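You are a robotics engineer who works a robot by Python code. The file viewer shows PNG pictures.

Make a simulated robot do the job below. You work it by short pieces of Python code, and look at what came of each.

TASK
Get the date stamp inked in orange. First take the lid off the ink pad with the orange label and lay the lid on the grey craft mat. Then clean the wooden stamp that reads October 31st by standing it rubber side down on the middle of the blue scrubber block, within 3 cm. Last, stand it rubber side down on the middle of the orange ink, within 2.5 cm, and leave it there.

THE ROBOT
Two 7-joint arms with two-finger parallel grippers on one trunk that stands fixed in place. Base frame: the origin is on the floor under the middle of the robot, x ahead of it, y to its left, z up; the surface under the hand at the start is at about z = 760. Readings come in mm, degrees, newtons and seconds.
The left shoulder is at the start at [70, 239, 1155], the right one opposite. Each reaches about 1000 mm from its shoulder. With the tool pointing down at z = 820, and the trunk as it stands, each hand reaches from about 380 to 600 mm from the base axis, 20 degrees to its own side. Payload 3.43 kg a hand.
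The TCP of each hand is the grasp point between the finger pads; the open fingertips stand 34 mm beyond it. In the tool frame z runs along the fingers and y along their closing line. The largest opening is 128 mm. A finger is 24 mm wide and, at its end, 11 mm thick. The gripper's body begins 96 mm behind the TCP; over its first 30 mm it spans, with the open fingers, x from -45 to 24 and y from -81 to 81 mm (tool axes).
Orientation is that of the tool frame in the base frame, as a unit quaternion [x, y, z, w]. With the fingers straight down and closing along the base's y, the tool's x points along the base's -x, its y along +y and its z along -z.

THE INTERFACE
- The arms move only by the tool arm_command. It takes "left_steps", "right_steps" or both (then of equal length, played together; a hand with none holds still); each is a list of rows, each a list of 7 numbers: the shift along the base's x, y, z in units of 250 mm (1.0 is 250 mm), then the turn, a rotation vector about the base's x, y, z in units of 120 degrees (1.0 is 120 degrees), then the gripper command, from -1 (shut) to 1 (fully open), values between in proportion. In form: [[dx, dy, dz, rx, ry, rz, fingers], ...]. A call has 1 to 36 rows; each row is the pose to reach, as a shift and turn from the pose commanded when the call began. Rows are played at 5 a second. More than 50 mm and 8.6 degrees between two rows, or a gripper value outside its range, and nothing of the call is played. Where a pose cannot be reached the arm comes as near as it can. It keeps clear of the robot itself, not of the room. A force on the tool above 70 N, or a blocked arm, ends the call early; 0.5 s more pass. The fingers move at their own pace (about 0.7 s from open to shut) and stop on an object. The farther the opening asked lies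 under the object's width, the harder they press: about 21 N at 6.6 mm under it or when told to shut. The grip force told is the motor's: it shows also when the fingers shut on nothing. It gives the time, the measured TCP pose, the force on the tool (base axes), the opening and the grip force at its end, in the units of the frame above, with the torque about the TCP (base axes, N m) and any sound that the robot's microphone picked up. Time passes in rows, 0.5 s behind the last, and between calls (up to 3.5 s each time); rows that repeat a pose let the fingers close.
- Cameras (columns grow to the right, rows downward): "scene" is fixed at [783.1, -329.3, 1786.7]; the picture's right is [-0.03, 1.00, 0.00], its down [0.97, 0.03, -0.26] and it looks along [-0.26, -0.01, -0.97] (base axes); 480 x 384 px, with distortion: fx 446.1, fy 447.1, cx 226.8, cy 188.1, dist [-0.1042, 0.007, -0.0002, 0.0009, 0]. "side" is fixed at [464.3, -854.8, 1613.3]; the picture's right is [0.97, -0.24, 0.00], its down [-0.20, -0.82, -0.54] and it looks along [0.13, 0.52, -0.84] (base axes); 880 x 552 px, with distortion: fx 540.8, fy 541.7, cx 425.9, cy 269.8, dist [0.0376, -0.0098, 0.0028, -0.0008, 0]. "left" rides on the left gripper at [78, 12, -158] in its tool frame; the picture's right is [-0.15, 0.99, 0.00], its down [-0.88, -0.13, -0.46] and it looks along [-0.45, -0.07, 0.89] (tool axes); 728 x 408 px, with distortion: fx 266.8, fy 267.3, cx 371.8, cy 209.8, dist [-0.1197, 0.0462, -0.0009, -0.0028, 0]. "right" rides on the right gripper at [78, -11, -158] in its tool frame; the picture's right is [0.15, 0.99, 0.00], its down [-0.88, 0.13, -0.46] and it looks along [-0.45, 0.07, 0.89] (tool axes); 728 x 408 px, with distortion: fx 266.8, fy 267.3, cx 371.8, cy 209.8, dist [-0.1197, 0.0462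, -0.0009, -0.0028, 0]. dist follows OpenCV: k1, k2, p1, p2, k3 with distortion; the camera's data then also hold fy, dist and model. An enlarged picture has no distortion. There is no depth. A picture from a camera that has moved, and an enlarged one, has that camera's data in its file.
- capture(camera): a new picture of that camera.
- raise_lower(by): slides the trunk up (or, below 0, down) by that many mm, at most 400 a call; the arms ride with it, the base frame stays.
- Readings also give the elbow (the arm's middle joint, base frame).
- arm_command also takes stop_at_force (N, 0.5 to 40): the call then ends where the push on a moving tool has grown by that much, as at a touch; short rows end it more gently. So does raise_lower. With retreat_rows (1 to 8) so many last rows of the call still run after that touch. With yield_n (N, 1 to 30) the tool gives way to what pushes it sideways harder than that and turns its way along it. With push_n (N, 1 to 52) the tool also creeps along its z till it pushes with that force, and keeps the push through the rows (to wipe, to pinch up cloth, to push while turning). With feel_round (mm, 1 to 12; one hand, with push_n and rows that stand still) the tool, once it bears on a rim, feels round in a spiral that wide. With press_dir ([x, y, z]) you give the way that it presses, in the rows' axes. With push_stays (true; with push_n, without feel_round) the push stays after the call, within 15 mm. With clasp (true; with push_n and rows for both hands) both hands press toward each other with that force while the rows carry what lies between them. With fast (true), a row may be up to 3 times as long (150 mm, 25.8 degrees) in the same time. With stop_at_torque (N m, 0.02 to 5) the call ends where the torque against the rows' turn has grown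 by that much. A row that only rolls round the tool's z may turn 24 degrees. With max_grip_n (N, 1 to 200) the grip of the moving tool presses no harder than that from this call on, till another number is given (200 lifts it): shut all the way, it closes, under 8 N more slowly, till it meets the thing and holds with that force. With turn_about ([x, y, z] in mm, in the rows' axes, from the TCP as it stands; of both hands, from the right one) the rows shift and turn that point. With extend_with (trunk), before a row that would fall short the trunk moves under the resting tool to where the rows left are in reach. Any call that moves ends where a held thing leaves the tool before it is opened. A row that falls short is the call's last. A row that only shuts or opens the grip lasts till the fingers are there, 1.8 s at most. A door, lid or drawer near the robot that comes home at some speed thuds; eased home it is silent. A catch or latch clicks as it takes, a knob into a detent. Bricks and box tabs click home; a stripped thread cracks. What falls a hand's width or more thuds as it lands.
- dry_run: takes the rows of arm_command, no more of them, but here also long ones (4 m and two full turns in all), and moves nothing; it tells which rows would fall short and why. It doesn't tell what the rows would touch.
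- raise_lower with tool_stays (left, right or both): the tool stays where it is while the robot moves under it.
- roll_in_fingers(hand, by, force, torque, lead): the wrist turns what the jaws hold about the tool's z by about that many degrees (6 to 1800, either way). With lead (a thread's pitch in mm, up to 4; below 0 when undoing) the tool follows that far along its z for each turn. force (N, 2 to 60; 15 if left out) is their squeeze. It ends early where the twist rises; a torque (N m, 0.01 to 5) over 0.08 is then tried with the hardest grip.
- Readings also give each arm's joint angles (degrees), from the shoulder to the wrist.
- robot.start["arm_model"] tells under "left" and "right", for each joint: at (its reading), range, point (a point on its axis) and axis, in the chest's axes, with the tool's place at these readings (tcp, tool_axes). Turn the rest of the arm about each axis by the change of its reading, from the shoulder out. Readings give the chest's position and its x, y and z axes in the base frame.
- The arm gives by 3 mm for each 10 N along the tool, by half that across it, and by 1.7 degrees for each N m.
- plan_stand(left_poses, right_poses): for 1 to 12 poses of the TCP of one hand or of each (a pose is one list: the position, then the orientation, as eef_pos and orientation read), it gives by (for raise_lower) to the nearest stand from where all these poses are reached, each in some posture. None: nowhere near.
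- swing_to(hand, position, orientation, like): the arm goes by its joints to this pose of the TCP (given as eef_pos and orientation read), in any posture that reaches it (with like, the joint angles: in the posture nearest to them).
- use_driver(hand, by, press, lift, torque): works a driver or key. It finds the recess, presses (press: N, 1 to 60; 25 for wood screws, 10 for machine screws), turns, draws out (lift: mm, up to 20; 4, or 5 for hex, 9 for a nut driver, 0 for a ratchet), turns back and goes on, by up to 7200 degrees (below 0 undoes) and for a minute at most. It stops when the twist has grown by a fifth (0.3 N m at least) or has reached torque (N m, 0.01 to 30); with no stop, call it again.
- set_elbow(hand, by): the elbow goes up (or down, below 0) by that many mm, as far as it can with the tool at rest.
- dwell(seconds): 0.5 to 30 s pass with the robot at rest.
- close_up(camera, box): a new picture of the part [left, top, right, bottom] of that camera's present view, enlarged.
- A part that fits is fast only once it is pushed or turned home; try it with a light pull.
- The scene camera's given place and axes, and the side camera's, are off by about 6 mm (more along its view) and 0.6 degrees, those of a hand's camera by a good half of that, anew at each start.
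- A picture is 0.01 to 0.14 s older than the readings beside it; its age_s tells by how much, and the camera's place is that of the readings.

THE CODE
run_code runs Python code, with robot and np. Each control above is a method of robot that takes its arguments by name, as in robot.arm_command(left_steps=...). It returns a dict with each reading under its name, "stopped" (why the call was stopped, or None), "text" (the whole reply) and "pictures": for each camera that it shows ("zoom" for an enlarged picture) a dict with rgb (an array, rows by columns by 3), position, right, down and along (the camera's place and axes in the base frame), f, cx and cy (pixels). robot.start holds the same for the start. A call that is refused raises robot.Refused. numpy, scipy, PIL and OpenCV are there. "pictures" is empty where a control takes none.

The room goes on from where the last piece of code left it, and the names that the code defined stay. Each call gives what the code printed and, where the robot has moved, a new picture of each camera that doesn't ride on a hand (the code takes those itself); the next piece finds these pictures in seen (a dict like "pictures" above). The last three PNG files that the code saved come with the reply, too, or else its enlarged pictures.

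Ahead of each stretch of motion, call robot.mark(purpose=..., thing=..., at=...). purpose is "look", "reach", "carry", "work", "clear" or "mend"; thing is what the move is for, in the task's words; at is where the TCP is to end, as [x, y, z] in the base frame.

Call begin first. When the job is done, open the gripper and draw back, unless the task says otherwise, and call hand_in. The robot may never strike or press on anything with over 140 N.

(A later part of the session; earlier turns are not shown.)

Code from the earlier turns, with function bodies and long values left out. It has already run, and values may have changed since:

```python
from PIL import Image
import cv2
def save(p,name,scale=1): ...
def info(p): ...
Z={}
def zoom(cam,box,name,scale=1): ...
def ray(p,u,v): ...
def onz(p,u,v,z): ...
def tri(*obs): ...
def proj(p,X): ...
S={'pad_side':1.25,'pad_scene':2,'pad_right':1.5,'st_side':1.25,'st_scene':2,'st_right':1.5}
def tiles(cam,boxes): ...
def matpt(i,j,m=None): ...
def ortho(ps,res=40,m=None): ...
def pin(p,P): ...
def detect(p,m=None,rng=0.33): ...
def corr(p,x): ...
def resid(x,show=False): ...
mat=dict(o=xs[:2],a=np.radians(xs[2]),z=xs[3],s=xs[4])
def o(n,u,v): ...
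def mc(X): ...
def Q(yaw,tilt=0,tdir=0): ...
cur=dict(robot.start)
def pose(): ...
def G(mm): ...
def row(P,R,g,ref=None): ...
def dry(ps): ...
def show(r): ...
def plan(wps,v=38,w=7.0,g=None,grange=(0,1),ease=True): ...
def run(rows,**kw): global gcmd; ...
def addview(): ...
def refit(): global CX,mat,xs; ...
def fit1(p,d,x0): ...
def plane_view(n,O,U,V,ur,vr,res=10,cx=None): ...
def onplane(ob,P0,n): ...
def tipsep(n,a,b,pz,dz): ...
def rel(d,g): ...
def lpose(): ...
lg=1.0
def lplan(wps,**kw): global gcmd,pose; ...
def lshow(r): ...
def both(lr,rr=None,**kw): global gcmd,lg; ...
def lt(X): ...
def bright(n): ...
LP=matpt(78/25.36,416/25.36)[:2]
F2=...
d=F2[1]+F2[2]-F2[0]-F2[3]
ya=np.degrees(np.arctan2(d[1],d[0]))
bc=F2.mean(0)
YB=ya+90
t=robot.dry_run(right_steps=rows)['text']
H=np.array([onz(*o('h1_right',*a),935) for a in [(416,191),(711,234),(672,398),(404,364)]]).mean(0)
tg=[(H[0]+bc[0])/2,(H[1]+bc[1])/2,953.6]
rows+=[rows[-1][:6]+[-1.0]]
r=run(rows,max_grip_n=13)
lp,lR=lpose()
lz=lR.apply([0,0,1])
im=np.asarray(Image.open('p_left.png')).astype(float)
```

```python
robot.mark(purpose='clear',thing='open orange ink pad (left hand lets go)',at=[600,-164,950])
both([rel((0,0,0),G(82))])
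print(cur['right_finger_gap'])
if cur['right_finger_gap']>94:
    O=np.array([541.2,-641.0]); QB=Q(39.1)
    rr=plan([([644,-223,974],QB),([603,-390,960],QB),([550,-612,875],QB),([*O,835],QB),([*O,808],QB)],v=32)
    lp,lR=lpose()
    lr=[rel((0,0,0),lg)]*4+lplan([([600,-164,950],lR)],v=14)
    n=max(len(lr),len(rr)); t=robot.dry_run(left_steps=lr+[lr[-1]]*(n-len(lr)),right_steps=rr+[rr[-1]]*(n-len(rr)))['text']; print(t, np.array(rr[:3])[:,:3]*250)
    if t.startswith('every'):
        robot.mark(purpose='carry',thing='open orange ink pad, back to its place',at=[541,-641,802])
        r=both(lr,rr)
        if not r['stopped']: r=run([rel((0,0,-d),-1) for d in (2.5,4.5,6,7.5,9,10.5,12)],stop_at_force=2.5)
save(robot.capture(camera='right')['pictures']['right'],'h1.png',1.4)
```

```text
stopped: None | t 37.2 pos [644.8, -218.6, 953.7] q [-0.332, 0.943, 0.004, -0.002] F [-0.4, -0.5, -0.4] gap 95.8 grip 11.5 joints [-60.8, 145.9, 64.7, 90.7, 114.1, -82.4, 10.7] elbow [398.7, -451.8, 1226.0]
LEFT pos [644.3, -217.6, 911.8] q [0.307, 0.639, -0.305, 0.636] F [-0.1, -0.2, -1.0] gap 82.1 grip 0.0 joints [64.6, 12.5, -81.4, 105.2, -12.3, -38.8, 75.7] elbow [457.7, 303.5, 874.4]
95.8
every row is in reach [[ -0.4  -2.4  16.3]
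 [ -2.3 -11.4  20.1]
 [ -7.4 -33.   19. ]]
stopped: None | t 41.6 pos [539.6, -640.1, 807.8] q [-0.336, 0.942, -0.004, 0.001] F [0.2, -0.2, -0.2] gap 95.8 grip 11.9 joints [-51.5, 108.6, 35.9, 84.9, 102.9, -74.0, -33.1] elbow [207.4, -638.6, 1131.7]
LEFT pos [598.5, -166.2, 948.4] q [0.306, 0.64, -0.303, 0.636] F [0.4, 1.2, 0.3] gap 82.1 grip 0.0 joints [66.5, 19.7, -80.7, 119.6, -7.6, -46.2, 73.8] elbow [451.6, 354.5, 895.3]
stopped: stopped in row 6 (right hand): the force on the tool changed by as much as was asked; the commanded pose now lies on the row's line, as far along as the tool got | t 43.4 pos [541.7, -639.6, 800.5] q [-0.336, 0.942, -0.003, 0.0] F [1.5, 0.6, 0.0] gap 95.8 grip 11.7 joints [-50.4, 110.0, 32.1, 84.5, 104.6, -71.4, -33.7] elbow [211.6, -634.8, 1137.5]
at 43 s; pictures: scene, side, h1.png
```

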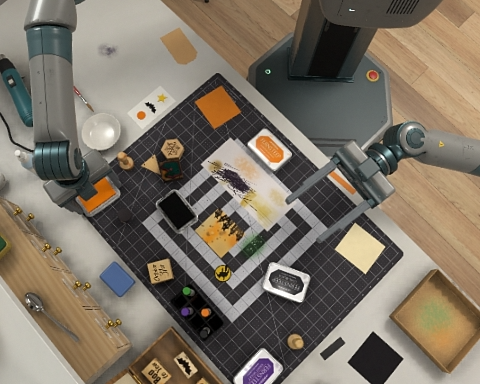

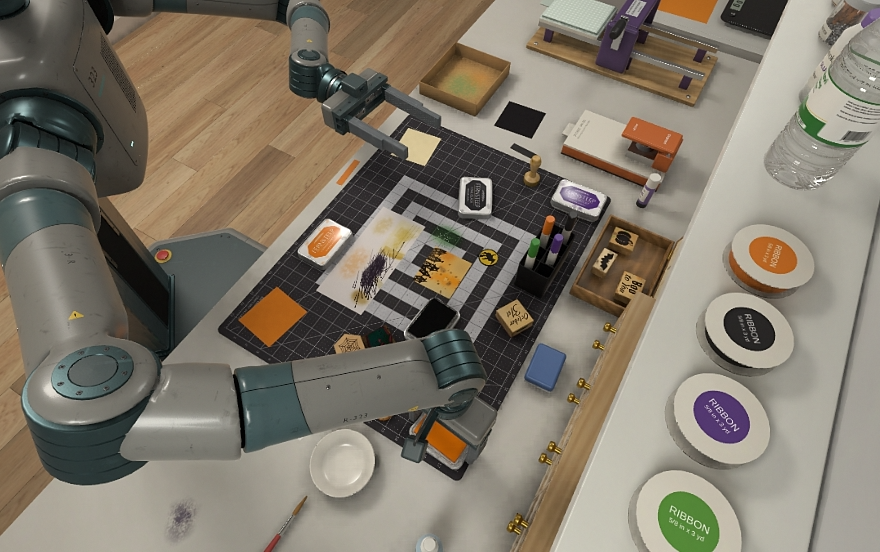

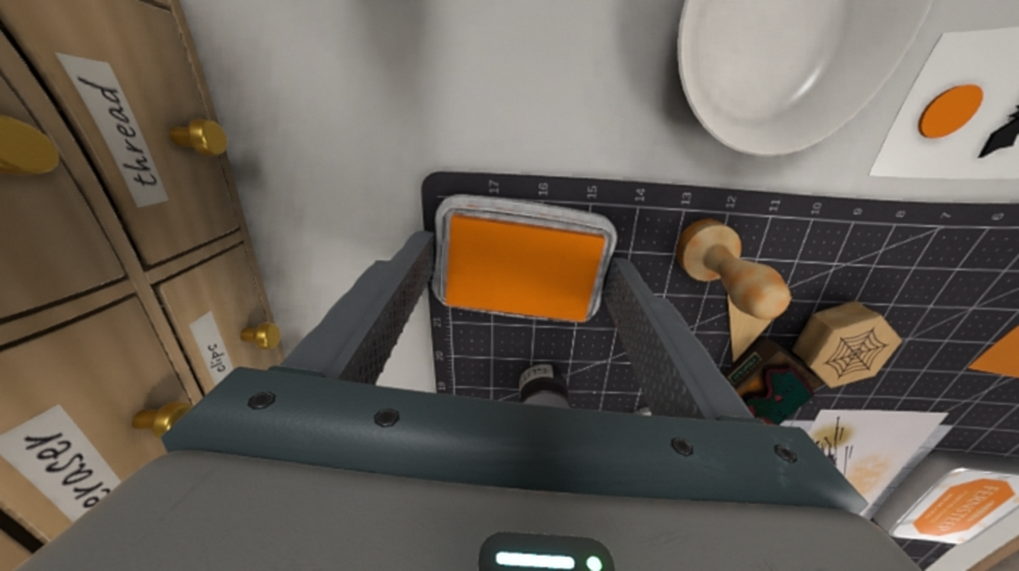

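```python
QS=Q(16,15,16); zt=QS.apply([0,0,1]); SP=np.array([711.8,-481,782])-24.6*zt; print(SP)
gcmd=G(106)
rows=[rel((0,0,0),G(106))]+plan([([543,-638,835],QB),([575,-600,868],Q(34,3,34)),([660,-510,870],Q(20,12,20)),(SP-42*zt,QS)],g=G(70),grange=(.25,.8),v=34)
QC=Q(-45,15,-45)
t=robot.dry_run(right_steps=rows+[row(SP,QS,0),row(SP+[0,0,45],QS,0),row([728,-572,850],QC,0),row([728,-572,815],QC,0)])['text']; print(len(rows),t)
if t.startswith('every'):
    robot.mark(purpose='clear',thing='open orange ink pad',at=[543,-638,835])
    run(rows[:1])
    robot.mark(purpose='reach',thing='wooden stamp that reads October 31st',at=SP.round(1).tolist())
    r=run(rows[1:])
    save(robot.capture(camera='right')['pictures']['right'],'h1.png',1.4)
    zoom('right',[250,100,500,240],'h1_right',1.5)
    zoom('scene',[57,162,137,226],'i_scene',2); S['i_scene']=2
```

```text
[ 705.7 -482.8  805.8]
11 every row is in reach
stopped: None | t 44.6 pos [541.0, -641.4, 801.2] q [-0.336, 0.942, -0.003, 0.0] F [-0.4, 0.4, -0.4] gap 106.1 grip 0.0 joints [-50.2, 109.9, 32.0, 84.6, 104.6, -71.5, -33.7] elbow [214.3, -637.2, 1136.9]
stopped: None | t 47.2 pos [694.2, -486.5, 848.8] q [-0.139, 0.982, 0.018, 0.129] F [-0.4, -0.3, -0.4] gap 69.7 grip 0.0 joints [-56.9, 127.5, 38.1, 82.9, 113.3, -54.5, 1.2] elbow [314.8, -567.2, 1187.2]
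at 48 s; pictures: scene, side, h1.png, h1_right.png, i_scene.png
```

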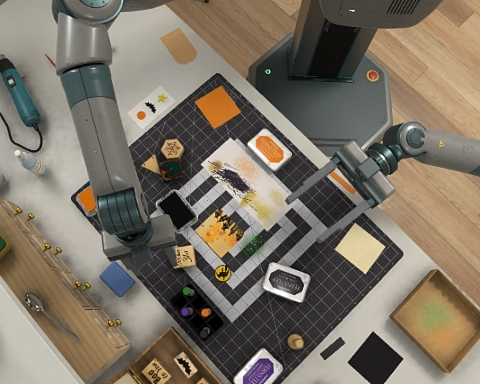

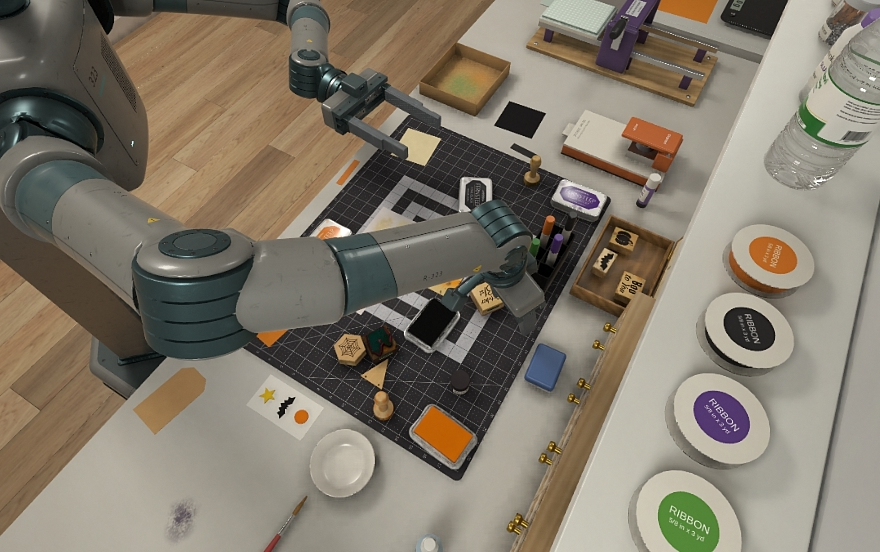

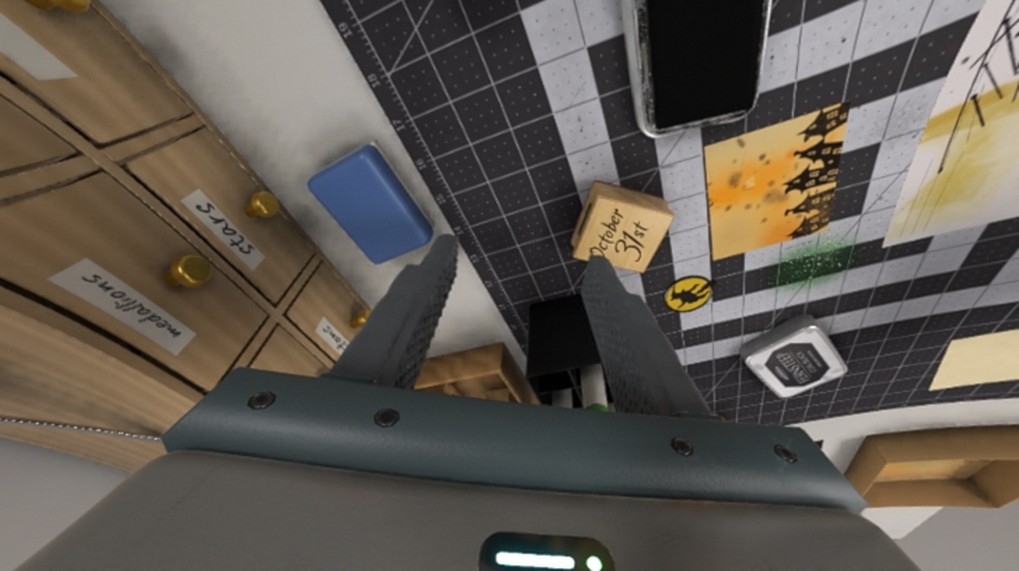

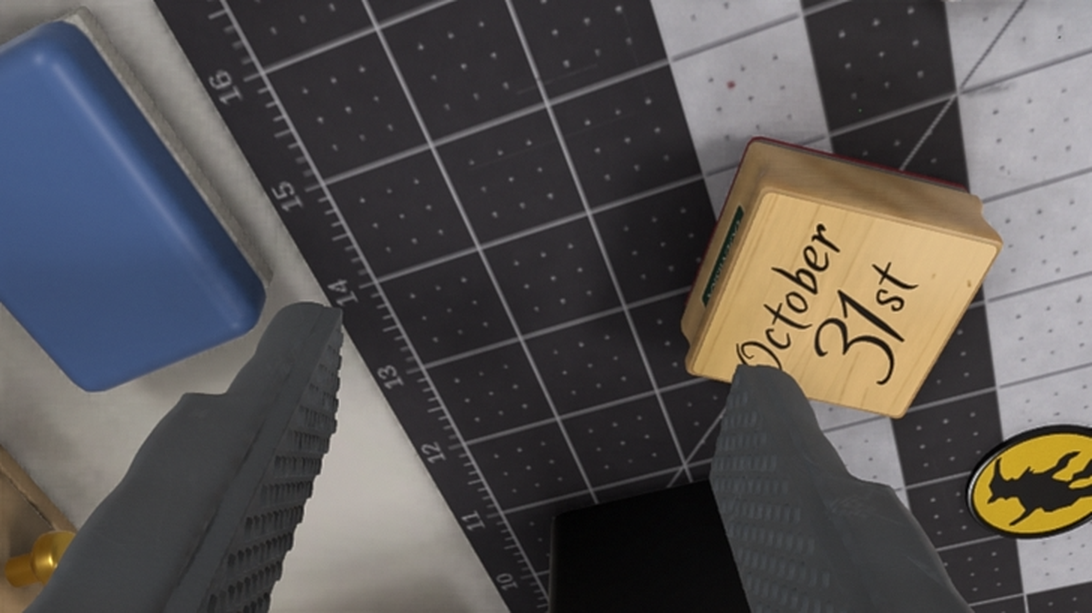

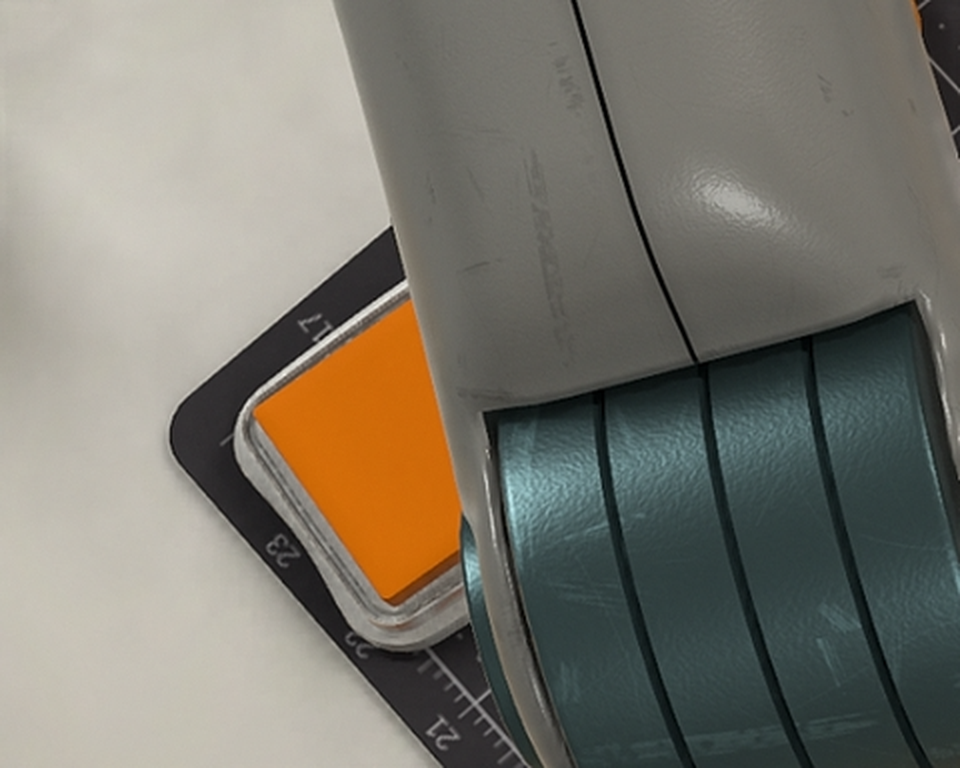

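```python
print(r['text'][-300:])
ST2=np.array([onz(*o('h1_right',*a),789) for a in [(903,419),(686,373),(765,188),(1003,241)]]); print(ST2,ST2.mean(0),mc(ST2.mean(0)))
for k in range(4):
    d=ST2[(k+1)%4]-ST2[k]; print(round(np.linalg.norm(d),1),round(np.degrees(np.arctan2(d[1],d[0])),1))
zoom('scene',[90,180,270,324],'t_scene',2.2); S['t_scene']=2.2
zoom('side',[370,388,517,480],'i_side',1.25); S['i_side']=1.25
zoom('side',[390,255,610,393],'t_side',1.25); S['t_side']=1.25
```

```text
127.5, 38.1, 82.9, 113.3, -54.5, 1.2]
right_elbow: [314.8, -567.2, 1187.2]
right joints allow a turn about the tool's z of: [190.0, -170.0]
trunk travel left (down, up): [-536.0, 404.0]
chest position: [3.8, -1.6, 1056.4]
chest axes: [[1.0, 0.0, -0.0041], [0.0, 1.0, 0.0015], [0.0041, -0.0015, 1.0]]
[[ 695.6 -402.   789. ]
 [ 705.2 -450.1  789. ]
 [ 661.8 -457.9  789. ]
 [ 652.  -411.5  789. ]] [ 678.7 -430.4  789. ] [127.9  94.6 789. ]
49.1 -78.8
44.1 -169.8
47.4 101.9
44.6 12.3
at 48 s; pictures: t_scene.png, i_side.png, t_side.png
```

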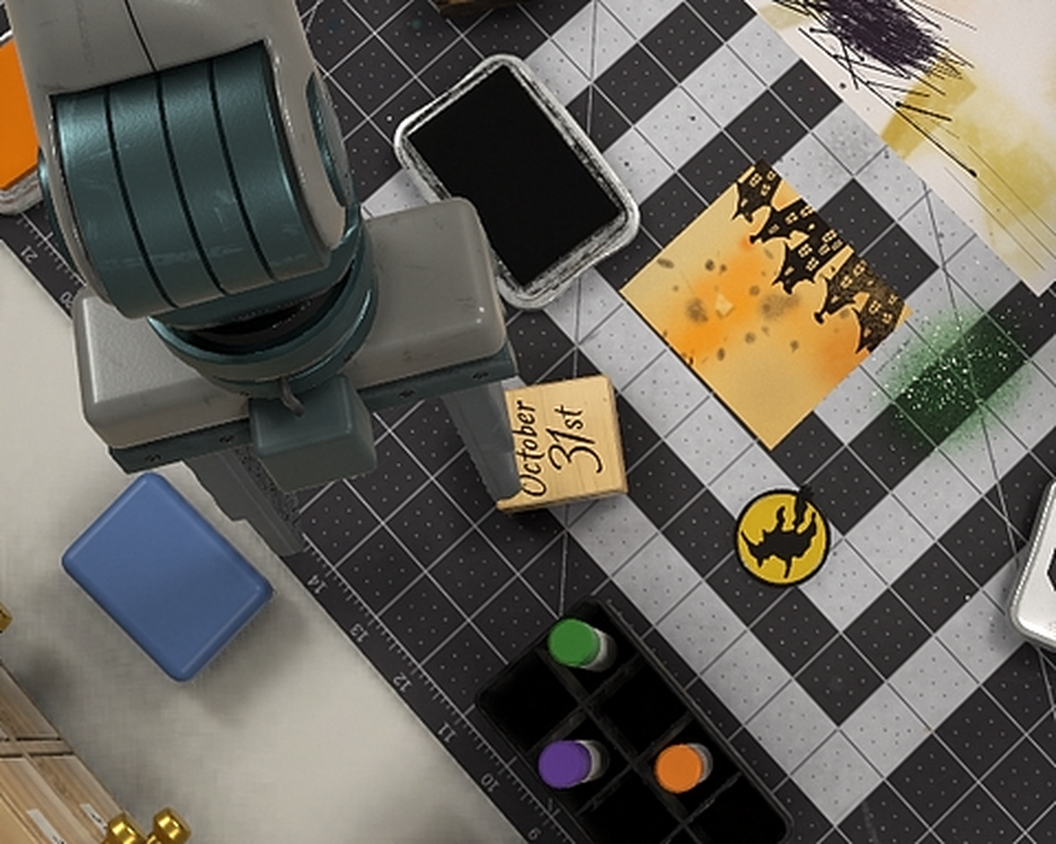

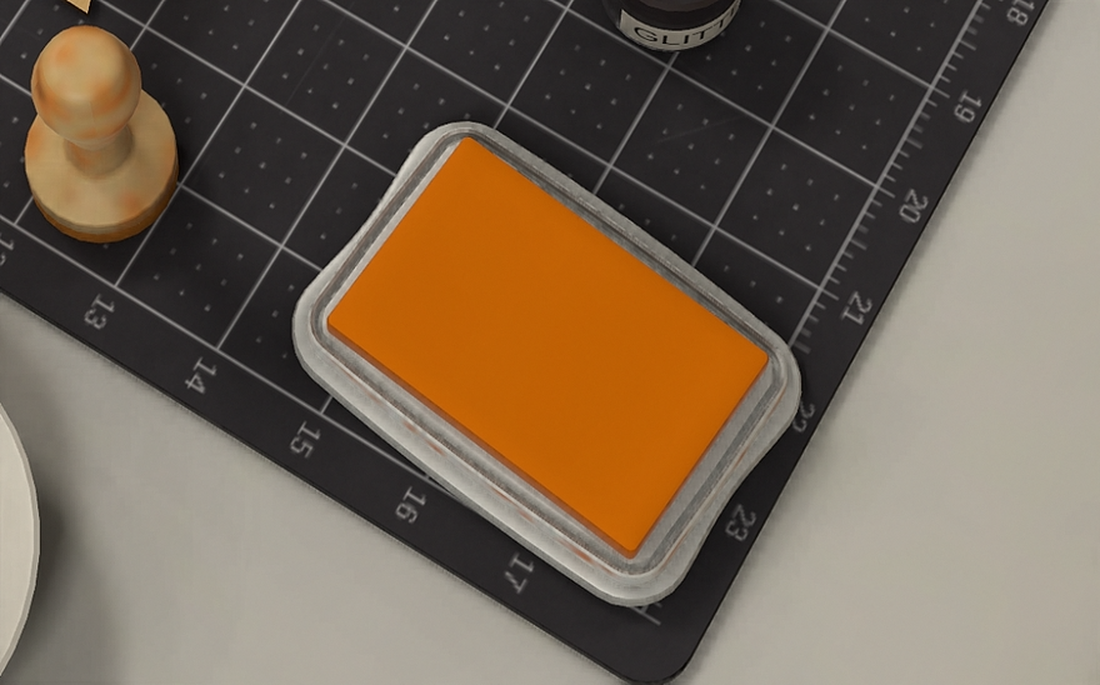

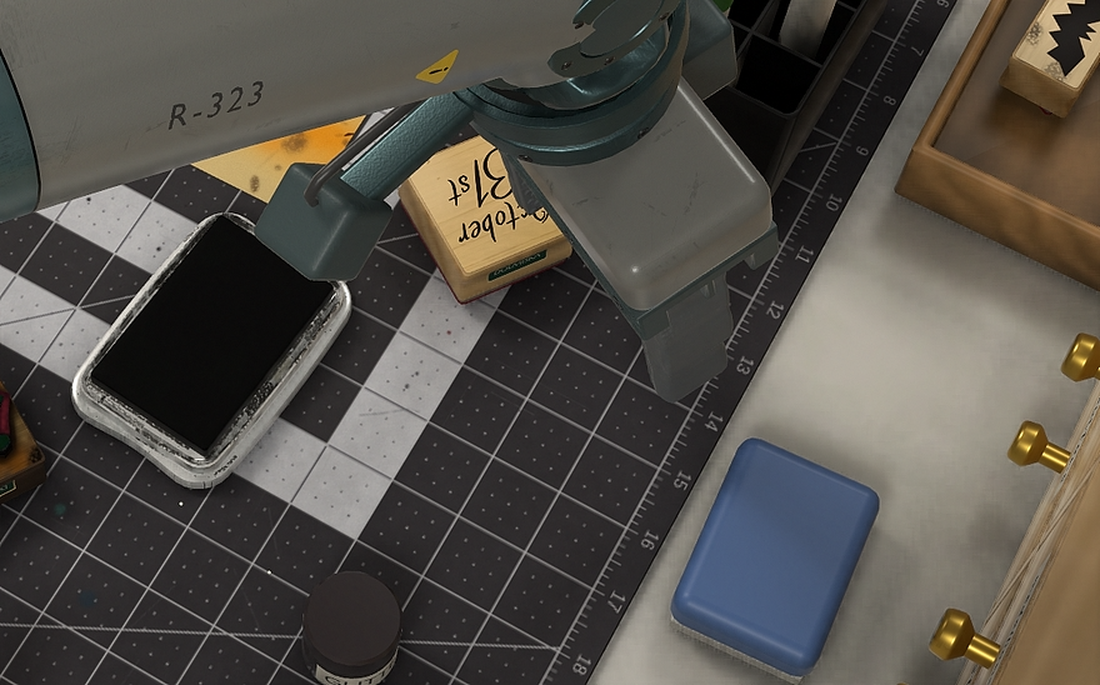

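```python
print([onz(*o('t_scene',*a),789) for a in [(622,493),(498,508),(609,375)]],[onz(*o('t_side',*a),789) for a in [(464,272),(402,180)]])
IK=np.array([onz(*o('i_side',*a),mat['z']+15.7) for a in [(465,135),(771,354),(633,552),(326,320)]]); ik=IK.mean(0); print('ink',ik)
SC=np.array([tri(o('t_side',*a),o('t_scene',*b))[0] for a,b in zip([(752,446),(871,496),(805,655),(683,600)],[(263,594),(180,671),(70,561),(149,482)])]); sb=SC.mean(0); print('scrubber',sb)
sc0=np.array([678.4,-430.6,782]); QS=Q(11.3,15,11.3); zt=QS.apply([0,0,1]); SP=sc0-24.6*zt; print(SP)
robot.mark(purpose='reach',thing='wooden stamp that reads October 31st',at=SP.round(1).tolist())
r=run(plan([(SP-40*zt+[2,-6,0],QS),(SP-28*zt,QS)],v=24))
zoom('right',[250,100,500,240],'h1_right',1.5)
```

```text
[array([ 696.3, -403.8,  789. ]), array([ 703.5, -450.7,  789. ]), array([ 651.5, -411. ,  789. ])] [array([ 661. , -456.9,  789. ]), array([ 650.5, -416.5,  789. ])]
ink [ 541.8 -641.7  781.4]
scrubber [ 732.6 -576.5  782.5]
[ 672.2 -431.8  805.8]
stopped: None | t 49.2 pos [665.9, -432.3, 830.5] q [-0.096, 0.987, 0.013, 0.132] F [-0.1, 0.4, -0.4] gap 69.7 grip 0.0 joints [-54.0, 128.7, 34.6, 95.2, 105.4, -49.4, 20.3] elbow [312.2, -562.0, 1199.8]
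at 49 s; pictures: scene, side, h1_right.png
```

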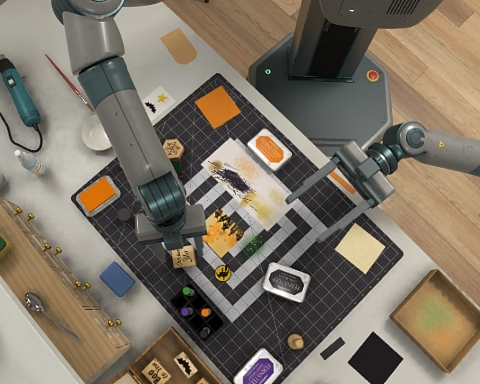

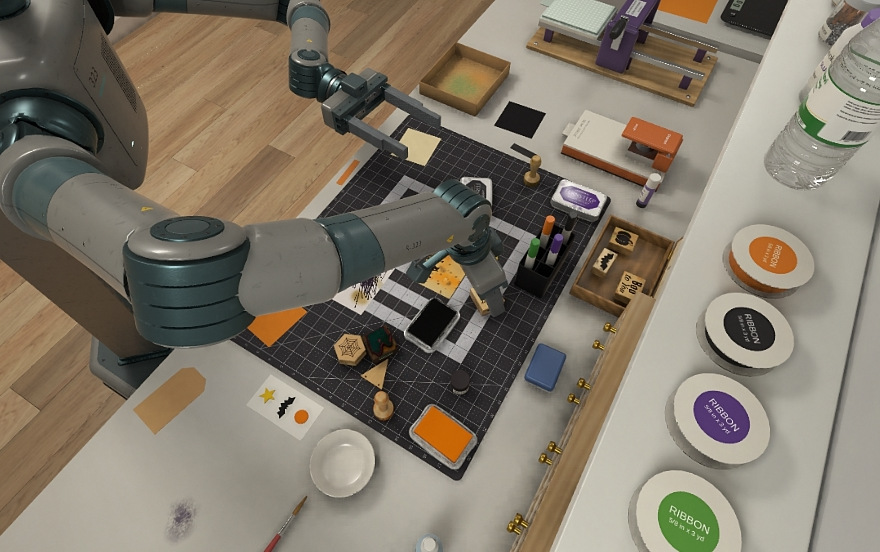

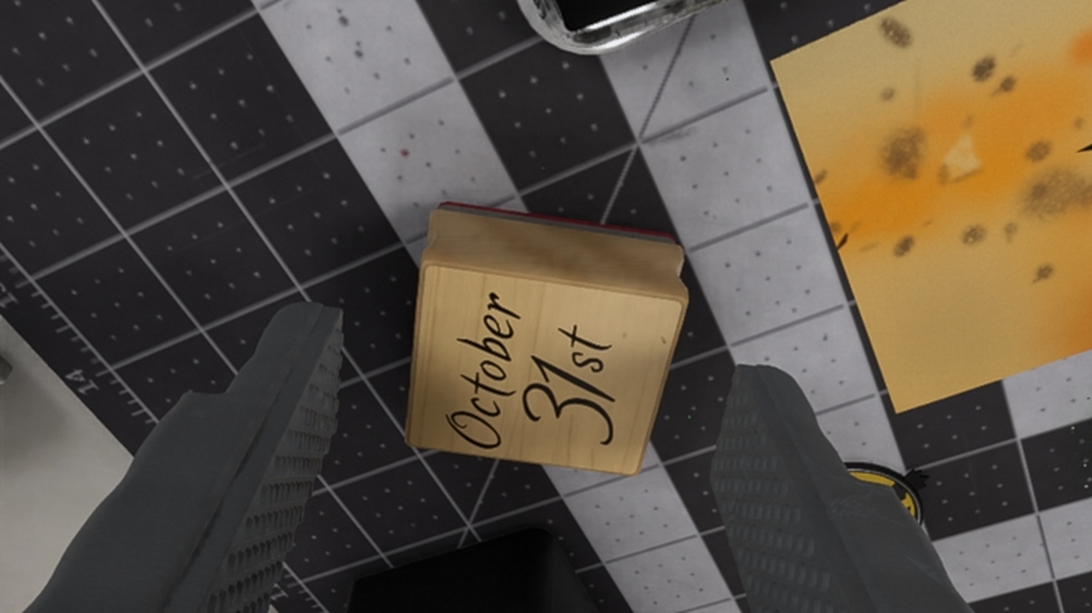

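```python
ST2=np.array([onz(*o('h1_right',*a),789) for a in [(639,476),(406,445),(421,261),(689,299)]]); print(ST2.mean(0))
d=ST2[0]+ST2[1]-ST2[2]-ST2[3]; ys=np.degrees(np.arctan2(d[1],d[0])); print(ys)
sc0=np.r_[ST2.mean(0)[:2],782]; ys=(ys+11.3)/2; QS=Q(ys,15,ys); zt=QS.apply([0,0,1]); SP=sc0-24.2*zt; print(SP)
rows=plan([(SP,QS)],v=13,g=G(62)); rows+=[rows[-1][:6]+[-1.0]]
r=run(rows,max_grip_n=15)
zoom('right',[250,100,500,240],'h1_right',1.5)
```

```text
[ 677.7 -430.9  789. ]
11.159804323973344
[ 671.5 -432.2  805.4]
stopped: None | t 51.5 pos [670.6, -433.0, 804.8] q [-0.097, 0.987, 0.013, 0.13] F [-0.1, 0.1, 0.4] gap 48.5 grip 12.2 joints [-57.2, 129.7, 34.5, 93.7, 105.0, -47.0, 20.2] elbow [328.0, -556.6, 1187.8]
at 52 s; pictures: scene, side, h1_right.png
```

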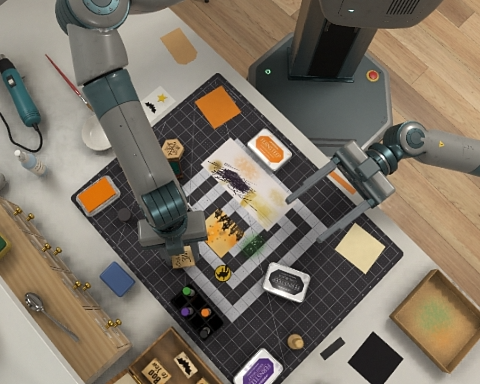

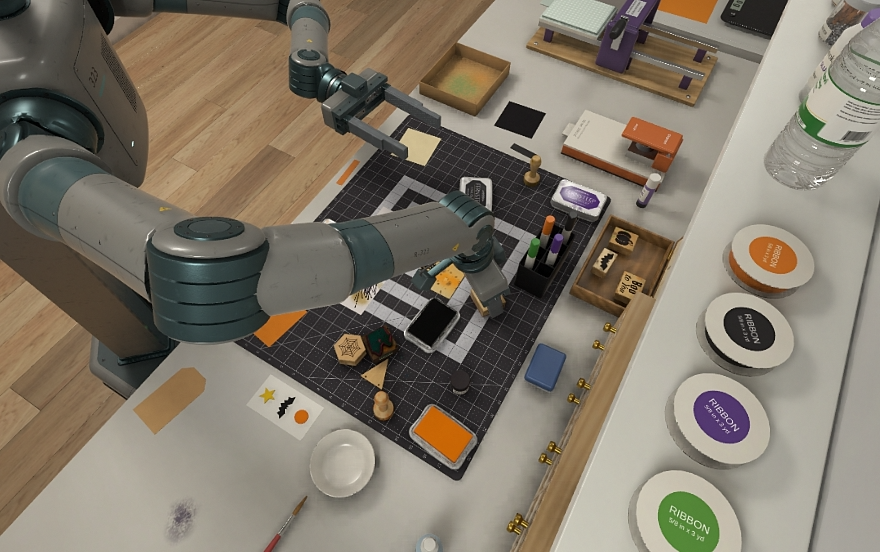

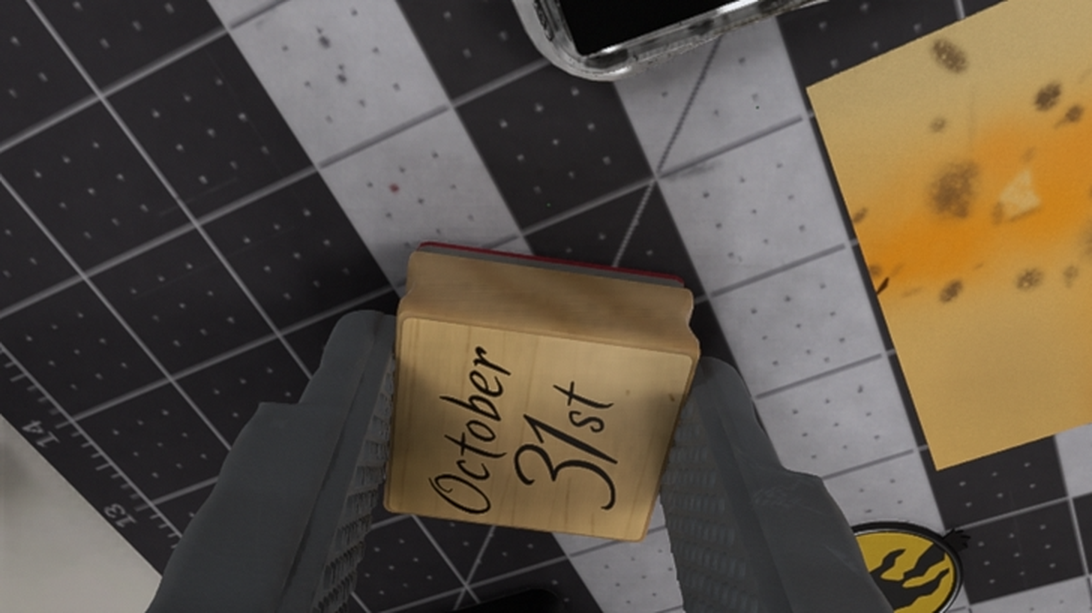

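```python
def tcp_for(xy,yaw,z): a=np.radians(yaw); return np.array([xy[0]-6.7*np.cos(a),xy[1]-6.7*np.sin(a),z])
QC=Q(-41,15,-41); CP=tcp_for(sb,-41,823)
p0,r0=pose()
rows=plan([(p0+[0,-3,28],Q(9,15,9)),([692,-490,853],Q(-14,15,-14)),(CP+[-3,7,24],Q(-39,15,-39)),(CP+[0,0,7],QC)],v=30)
t=robot.dry_run(right_steps=rows+[row(CP-[0,0,8],QC,-1)])['text']; print(len(rows),t)
if t.startswith('every'):
    robot.mark(purpose='carry',thing='October 31st stamp, onto the blue scrubber block',at=CP.round(1).tolist())
    r=run(rows)
    zoom('right',[250,100,500,260],'h1_right',1.5)
    zoom('side',[480,320,610,402],'u_side',1.25); S['u_side']=1.25
    zoom('scene',[80,245,160,309],'u_scene',2); S['u_scene']=2
```

```text
11 every row is in reach
stopped: None | t 54.2 pos [729.6, -573.1, 830.3] q [0.344, 0.93, -0.046, 0.123] F [-0.2, 0.2, 0.2] gap 48.5 grip 12.3 joints [-61.0, 135.8, 29.8, 67.6, 114.0, -55.2, 51.0] elbow [360.8, -528.8, 1184.8]
at 54 s; pictures: scene, side, h1_right.png, u_side.png, u_scene.png
```

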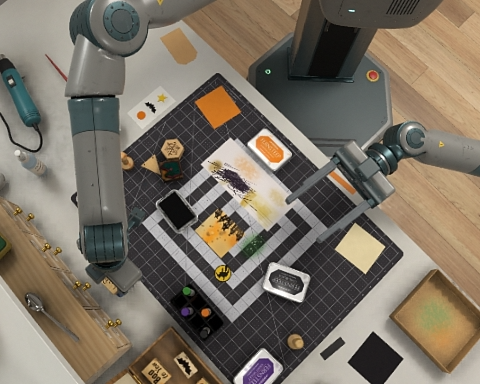

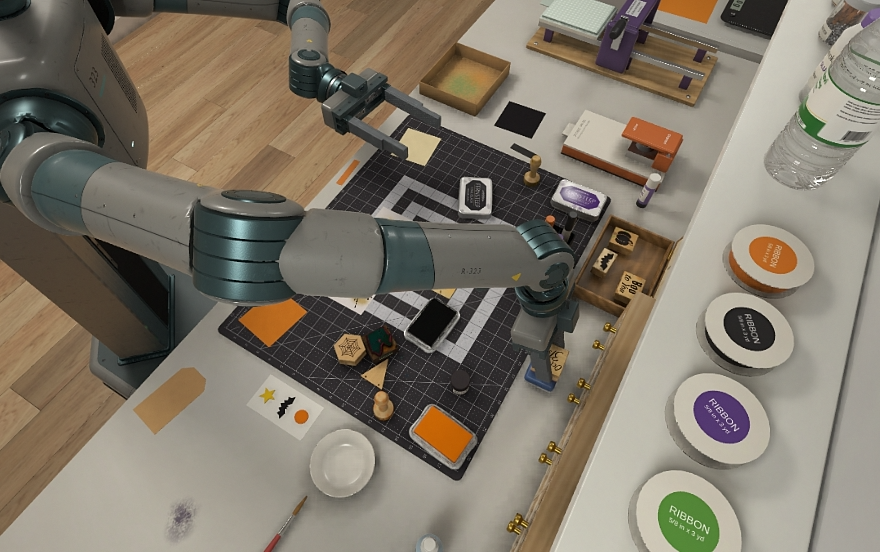

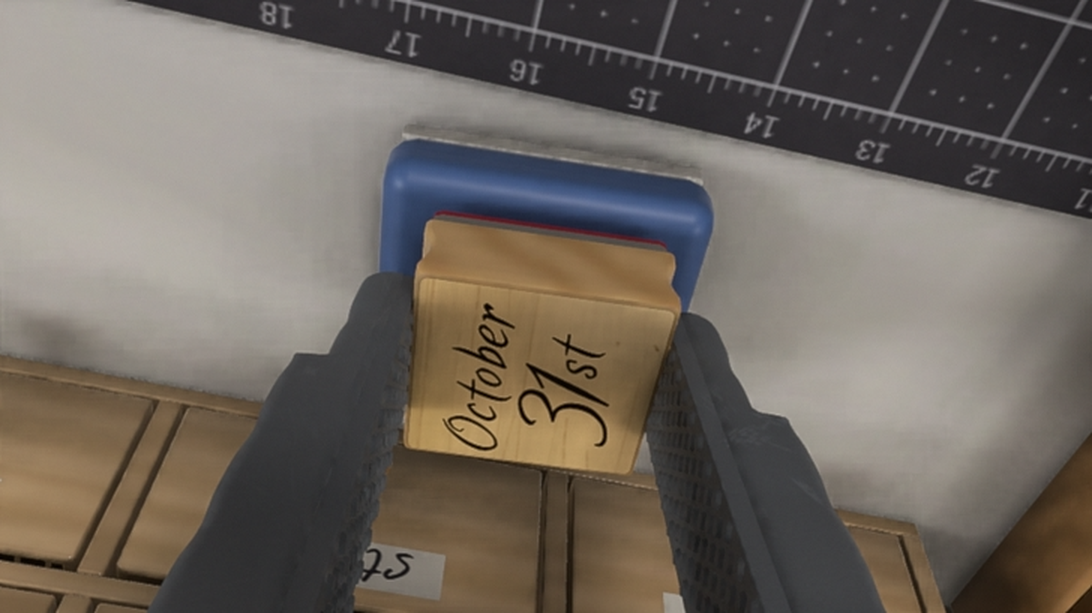

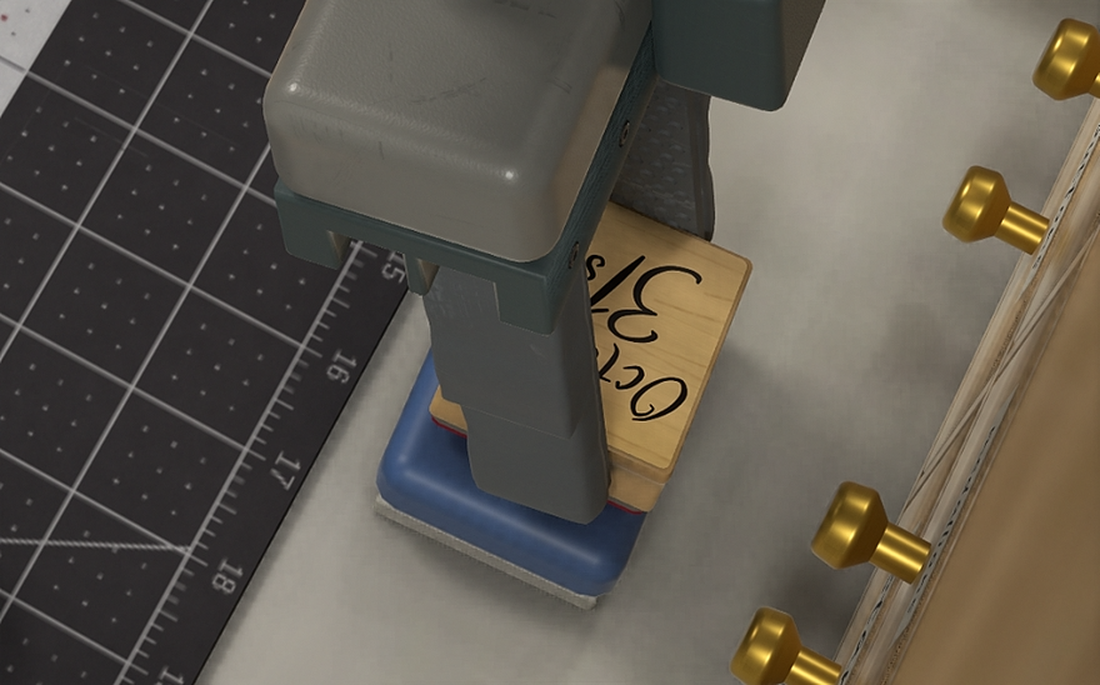

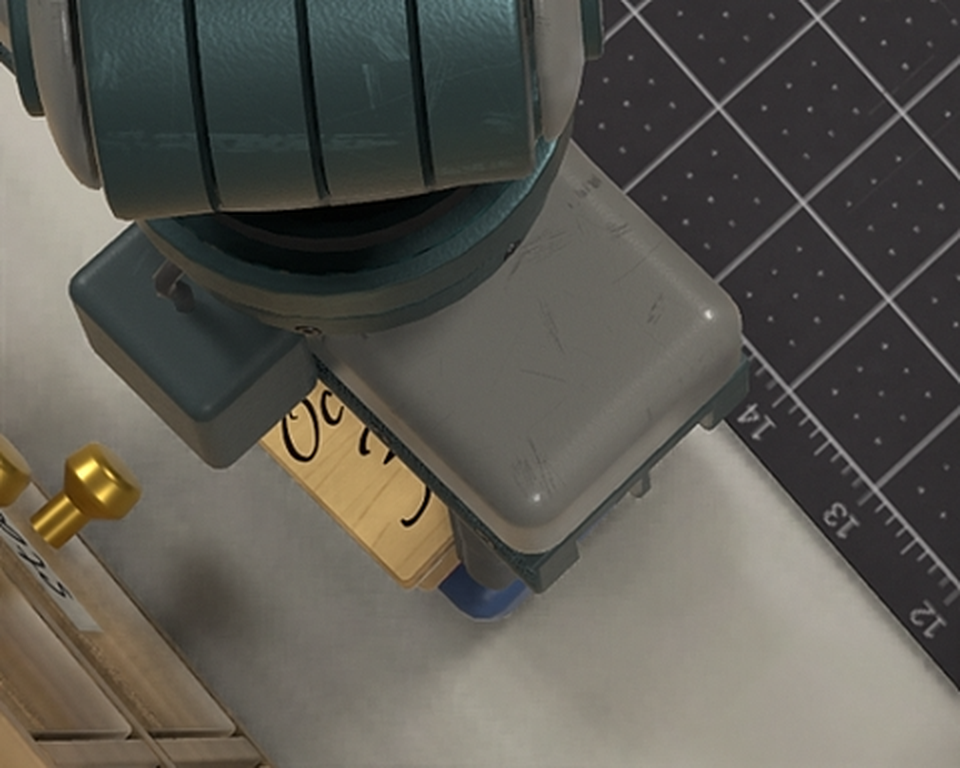

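```python
p0,r0=pose()
c=np.array([onz(*o('h1_right',*a),p0[2]-16) for a in [(632,475),(402,447),(415,274),(681,309)]]).mean(0); print(c,sb)
dx=np.clip((sb-c)[:2],-3,3)*.8
r=run([rel((*(dx*min(1,d/4)),-d),-1) for d in (2.5,4.5,6,7.5,9,10.5,12)],stop_at_force=3)
if r['stopped']:
    robot.mark(purpose='work',thing='October 31st stamp, standing on the blue scrubber block',at=cur['right_eef_pos'])
    run([rel((0,0,0),G(70))])
zoom('right',[250,100,500,260],'h1_right',1.5)
zoom('side',[480,320,610,402],'u_side',1.25)
```

```text
[ 732.6 -576.2  814.3] [ 732.6 -576.5  782.5]
stopped: stopped in row 5 (right hand): the force on the tool changed by as much as was asked; the commanded pose now lies on the row's line, as far along as the tool got | t 55.8 pos [727.3, -572.5, 826.2] q [0.348, 0.928, -0.045, 0.122] F [0.1, -1.7, 2.6] gap 48.5 grip 12.2 joints [-61.4, 135.8, 29.7, 67.6, 113.9, -54.8, 51.6] elbow [361.9, -527.2, 1186.8]
stopped: None | t 56.3 pos [728.6, -572.8, 824.5] q [0.349, 0.928, -0.044, 0.122] F [0.3, -0.4, 0.7] gap 70.4 grip 0.0 joints [-61.5, 135.8, 29.7, 67.5, 114.0, -54.8, 51.6] elbow [361.9, -527.2, 1186.8]
at 56 s; pictures: scene, side, h1_right.png, u_side.png
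```

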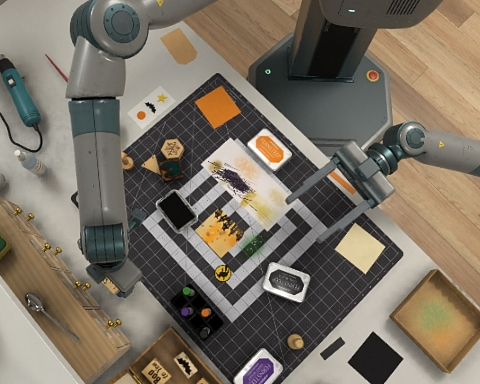

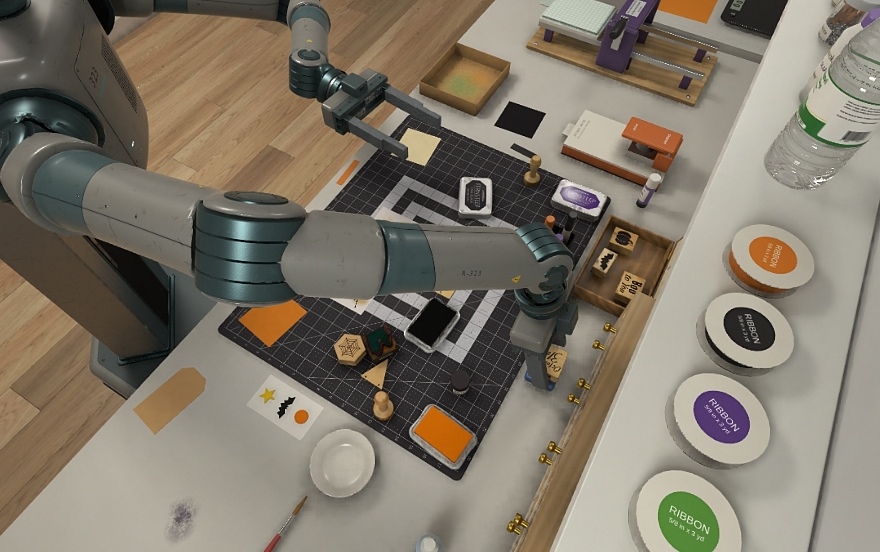

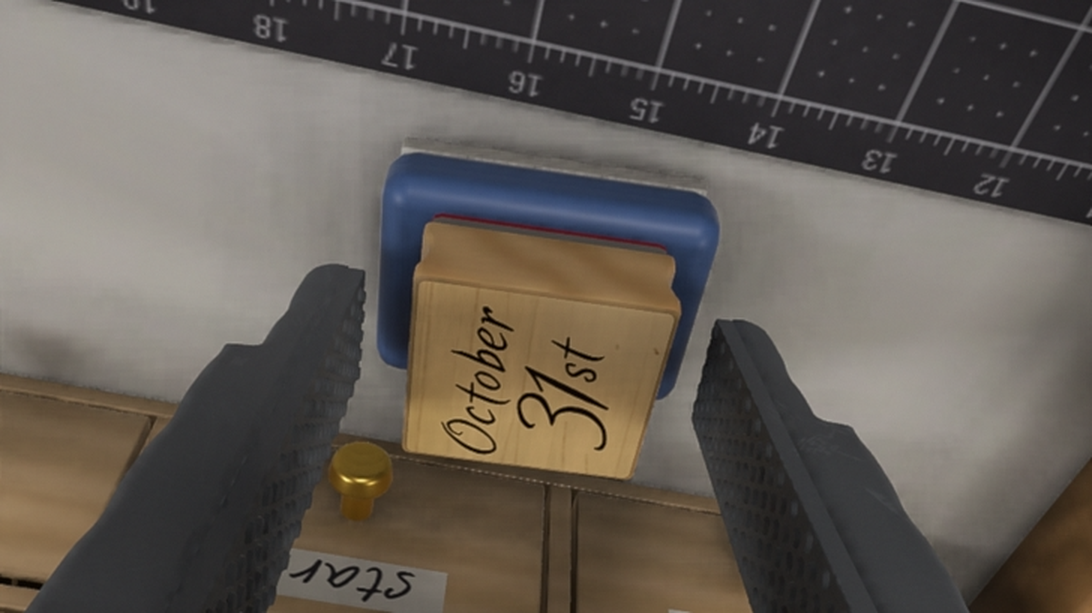

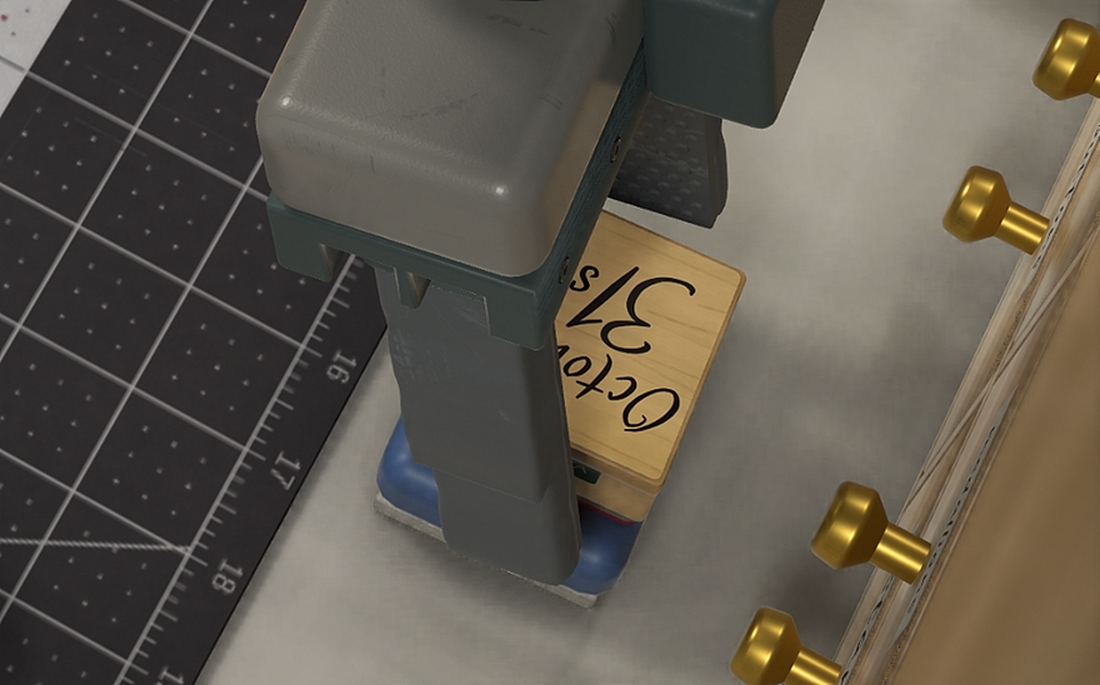

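```python
c=np.array([onz(*o('h1_right',*a),809) for a in [(632,479),(401,451),(414,277),(681,313)]]).mean(0); print('stamp-scrubber',c-sb)
show(robot.dwell(seconds=1.5))
q=robot.close_up(camera='right',box=[250,100,500,260])['pictures']['zoom']
df=np.abs(cv2.GaussianBlur(np.asarray(q['rgb']).astype(np.float32)-np.asarray(Z['h1_right']['rgb']).astype(np.float32),(0,0),2))[100:330,250:480].mean(); print('change',df)
QI=Q(-51,15,-51); IP=tcp_for(ik,-51,820.7)
if df<8:
    robot.mark(purpose='reach',thing='October 31st stamp on the scrubber',at=cur['right_eef_pos'])
    run([rel((0,0,0),-1)])
    if 46<cur['right_finger_gap']<51:
        p0,r0=pose()
        rows=plan([(p0+[-3,1,22],QC),([635,-603,856],Q(-46,15,-46)),(IP+[8,3,24],QI),(IP+[0,0,6.5],QI)],v=32)
        t=robot.dry_run(right_steps=rows+[row(IP-[0,0,8],QI,-1)])['text']; print(len(rows),t)
        if t.startswith('every'):
            robot.mark(purpose='carry',thing='October 31st stamp, onto the orange ink',at=IP.round(1).tolist())
            r=run(rows)
zoom('right',[250,80,500,260],'h1_right',1.5)
zoom('side',[370,388,517,480],'i_side',1.25)
zoom('scene',[57,162,137,226],'i_scene',2)
```

```text
stamp-scrubber [ 0.7 -1.9 26.5]
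stopped: None | t 57.8 pos [728.6, -572.8, 824.9] q [0.349, 0.928, -0.044, 0.122] F [-0.3, 0.0, 0.8] gap 70.4 grip 0.0 joints [-61.5, 135.8, 29.7, 67.5, 114.0, -54.8, 51.6] elbow [361.9, -527.2, 1186.8]
change 12.808174
at 58 s; pictures: scene, side, h1_right.png, i_side.png, i_scene.png
```

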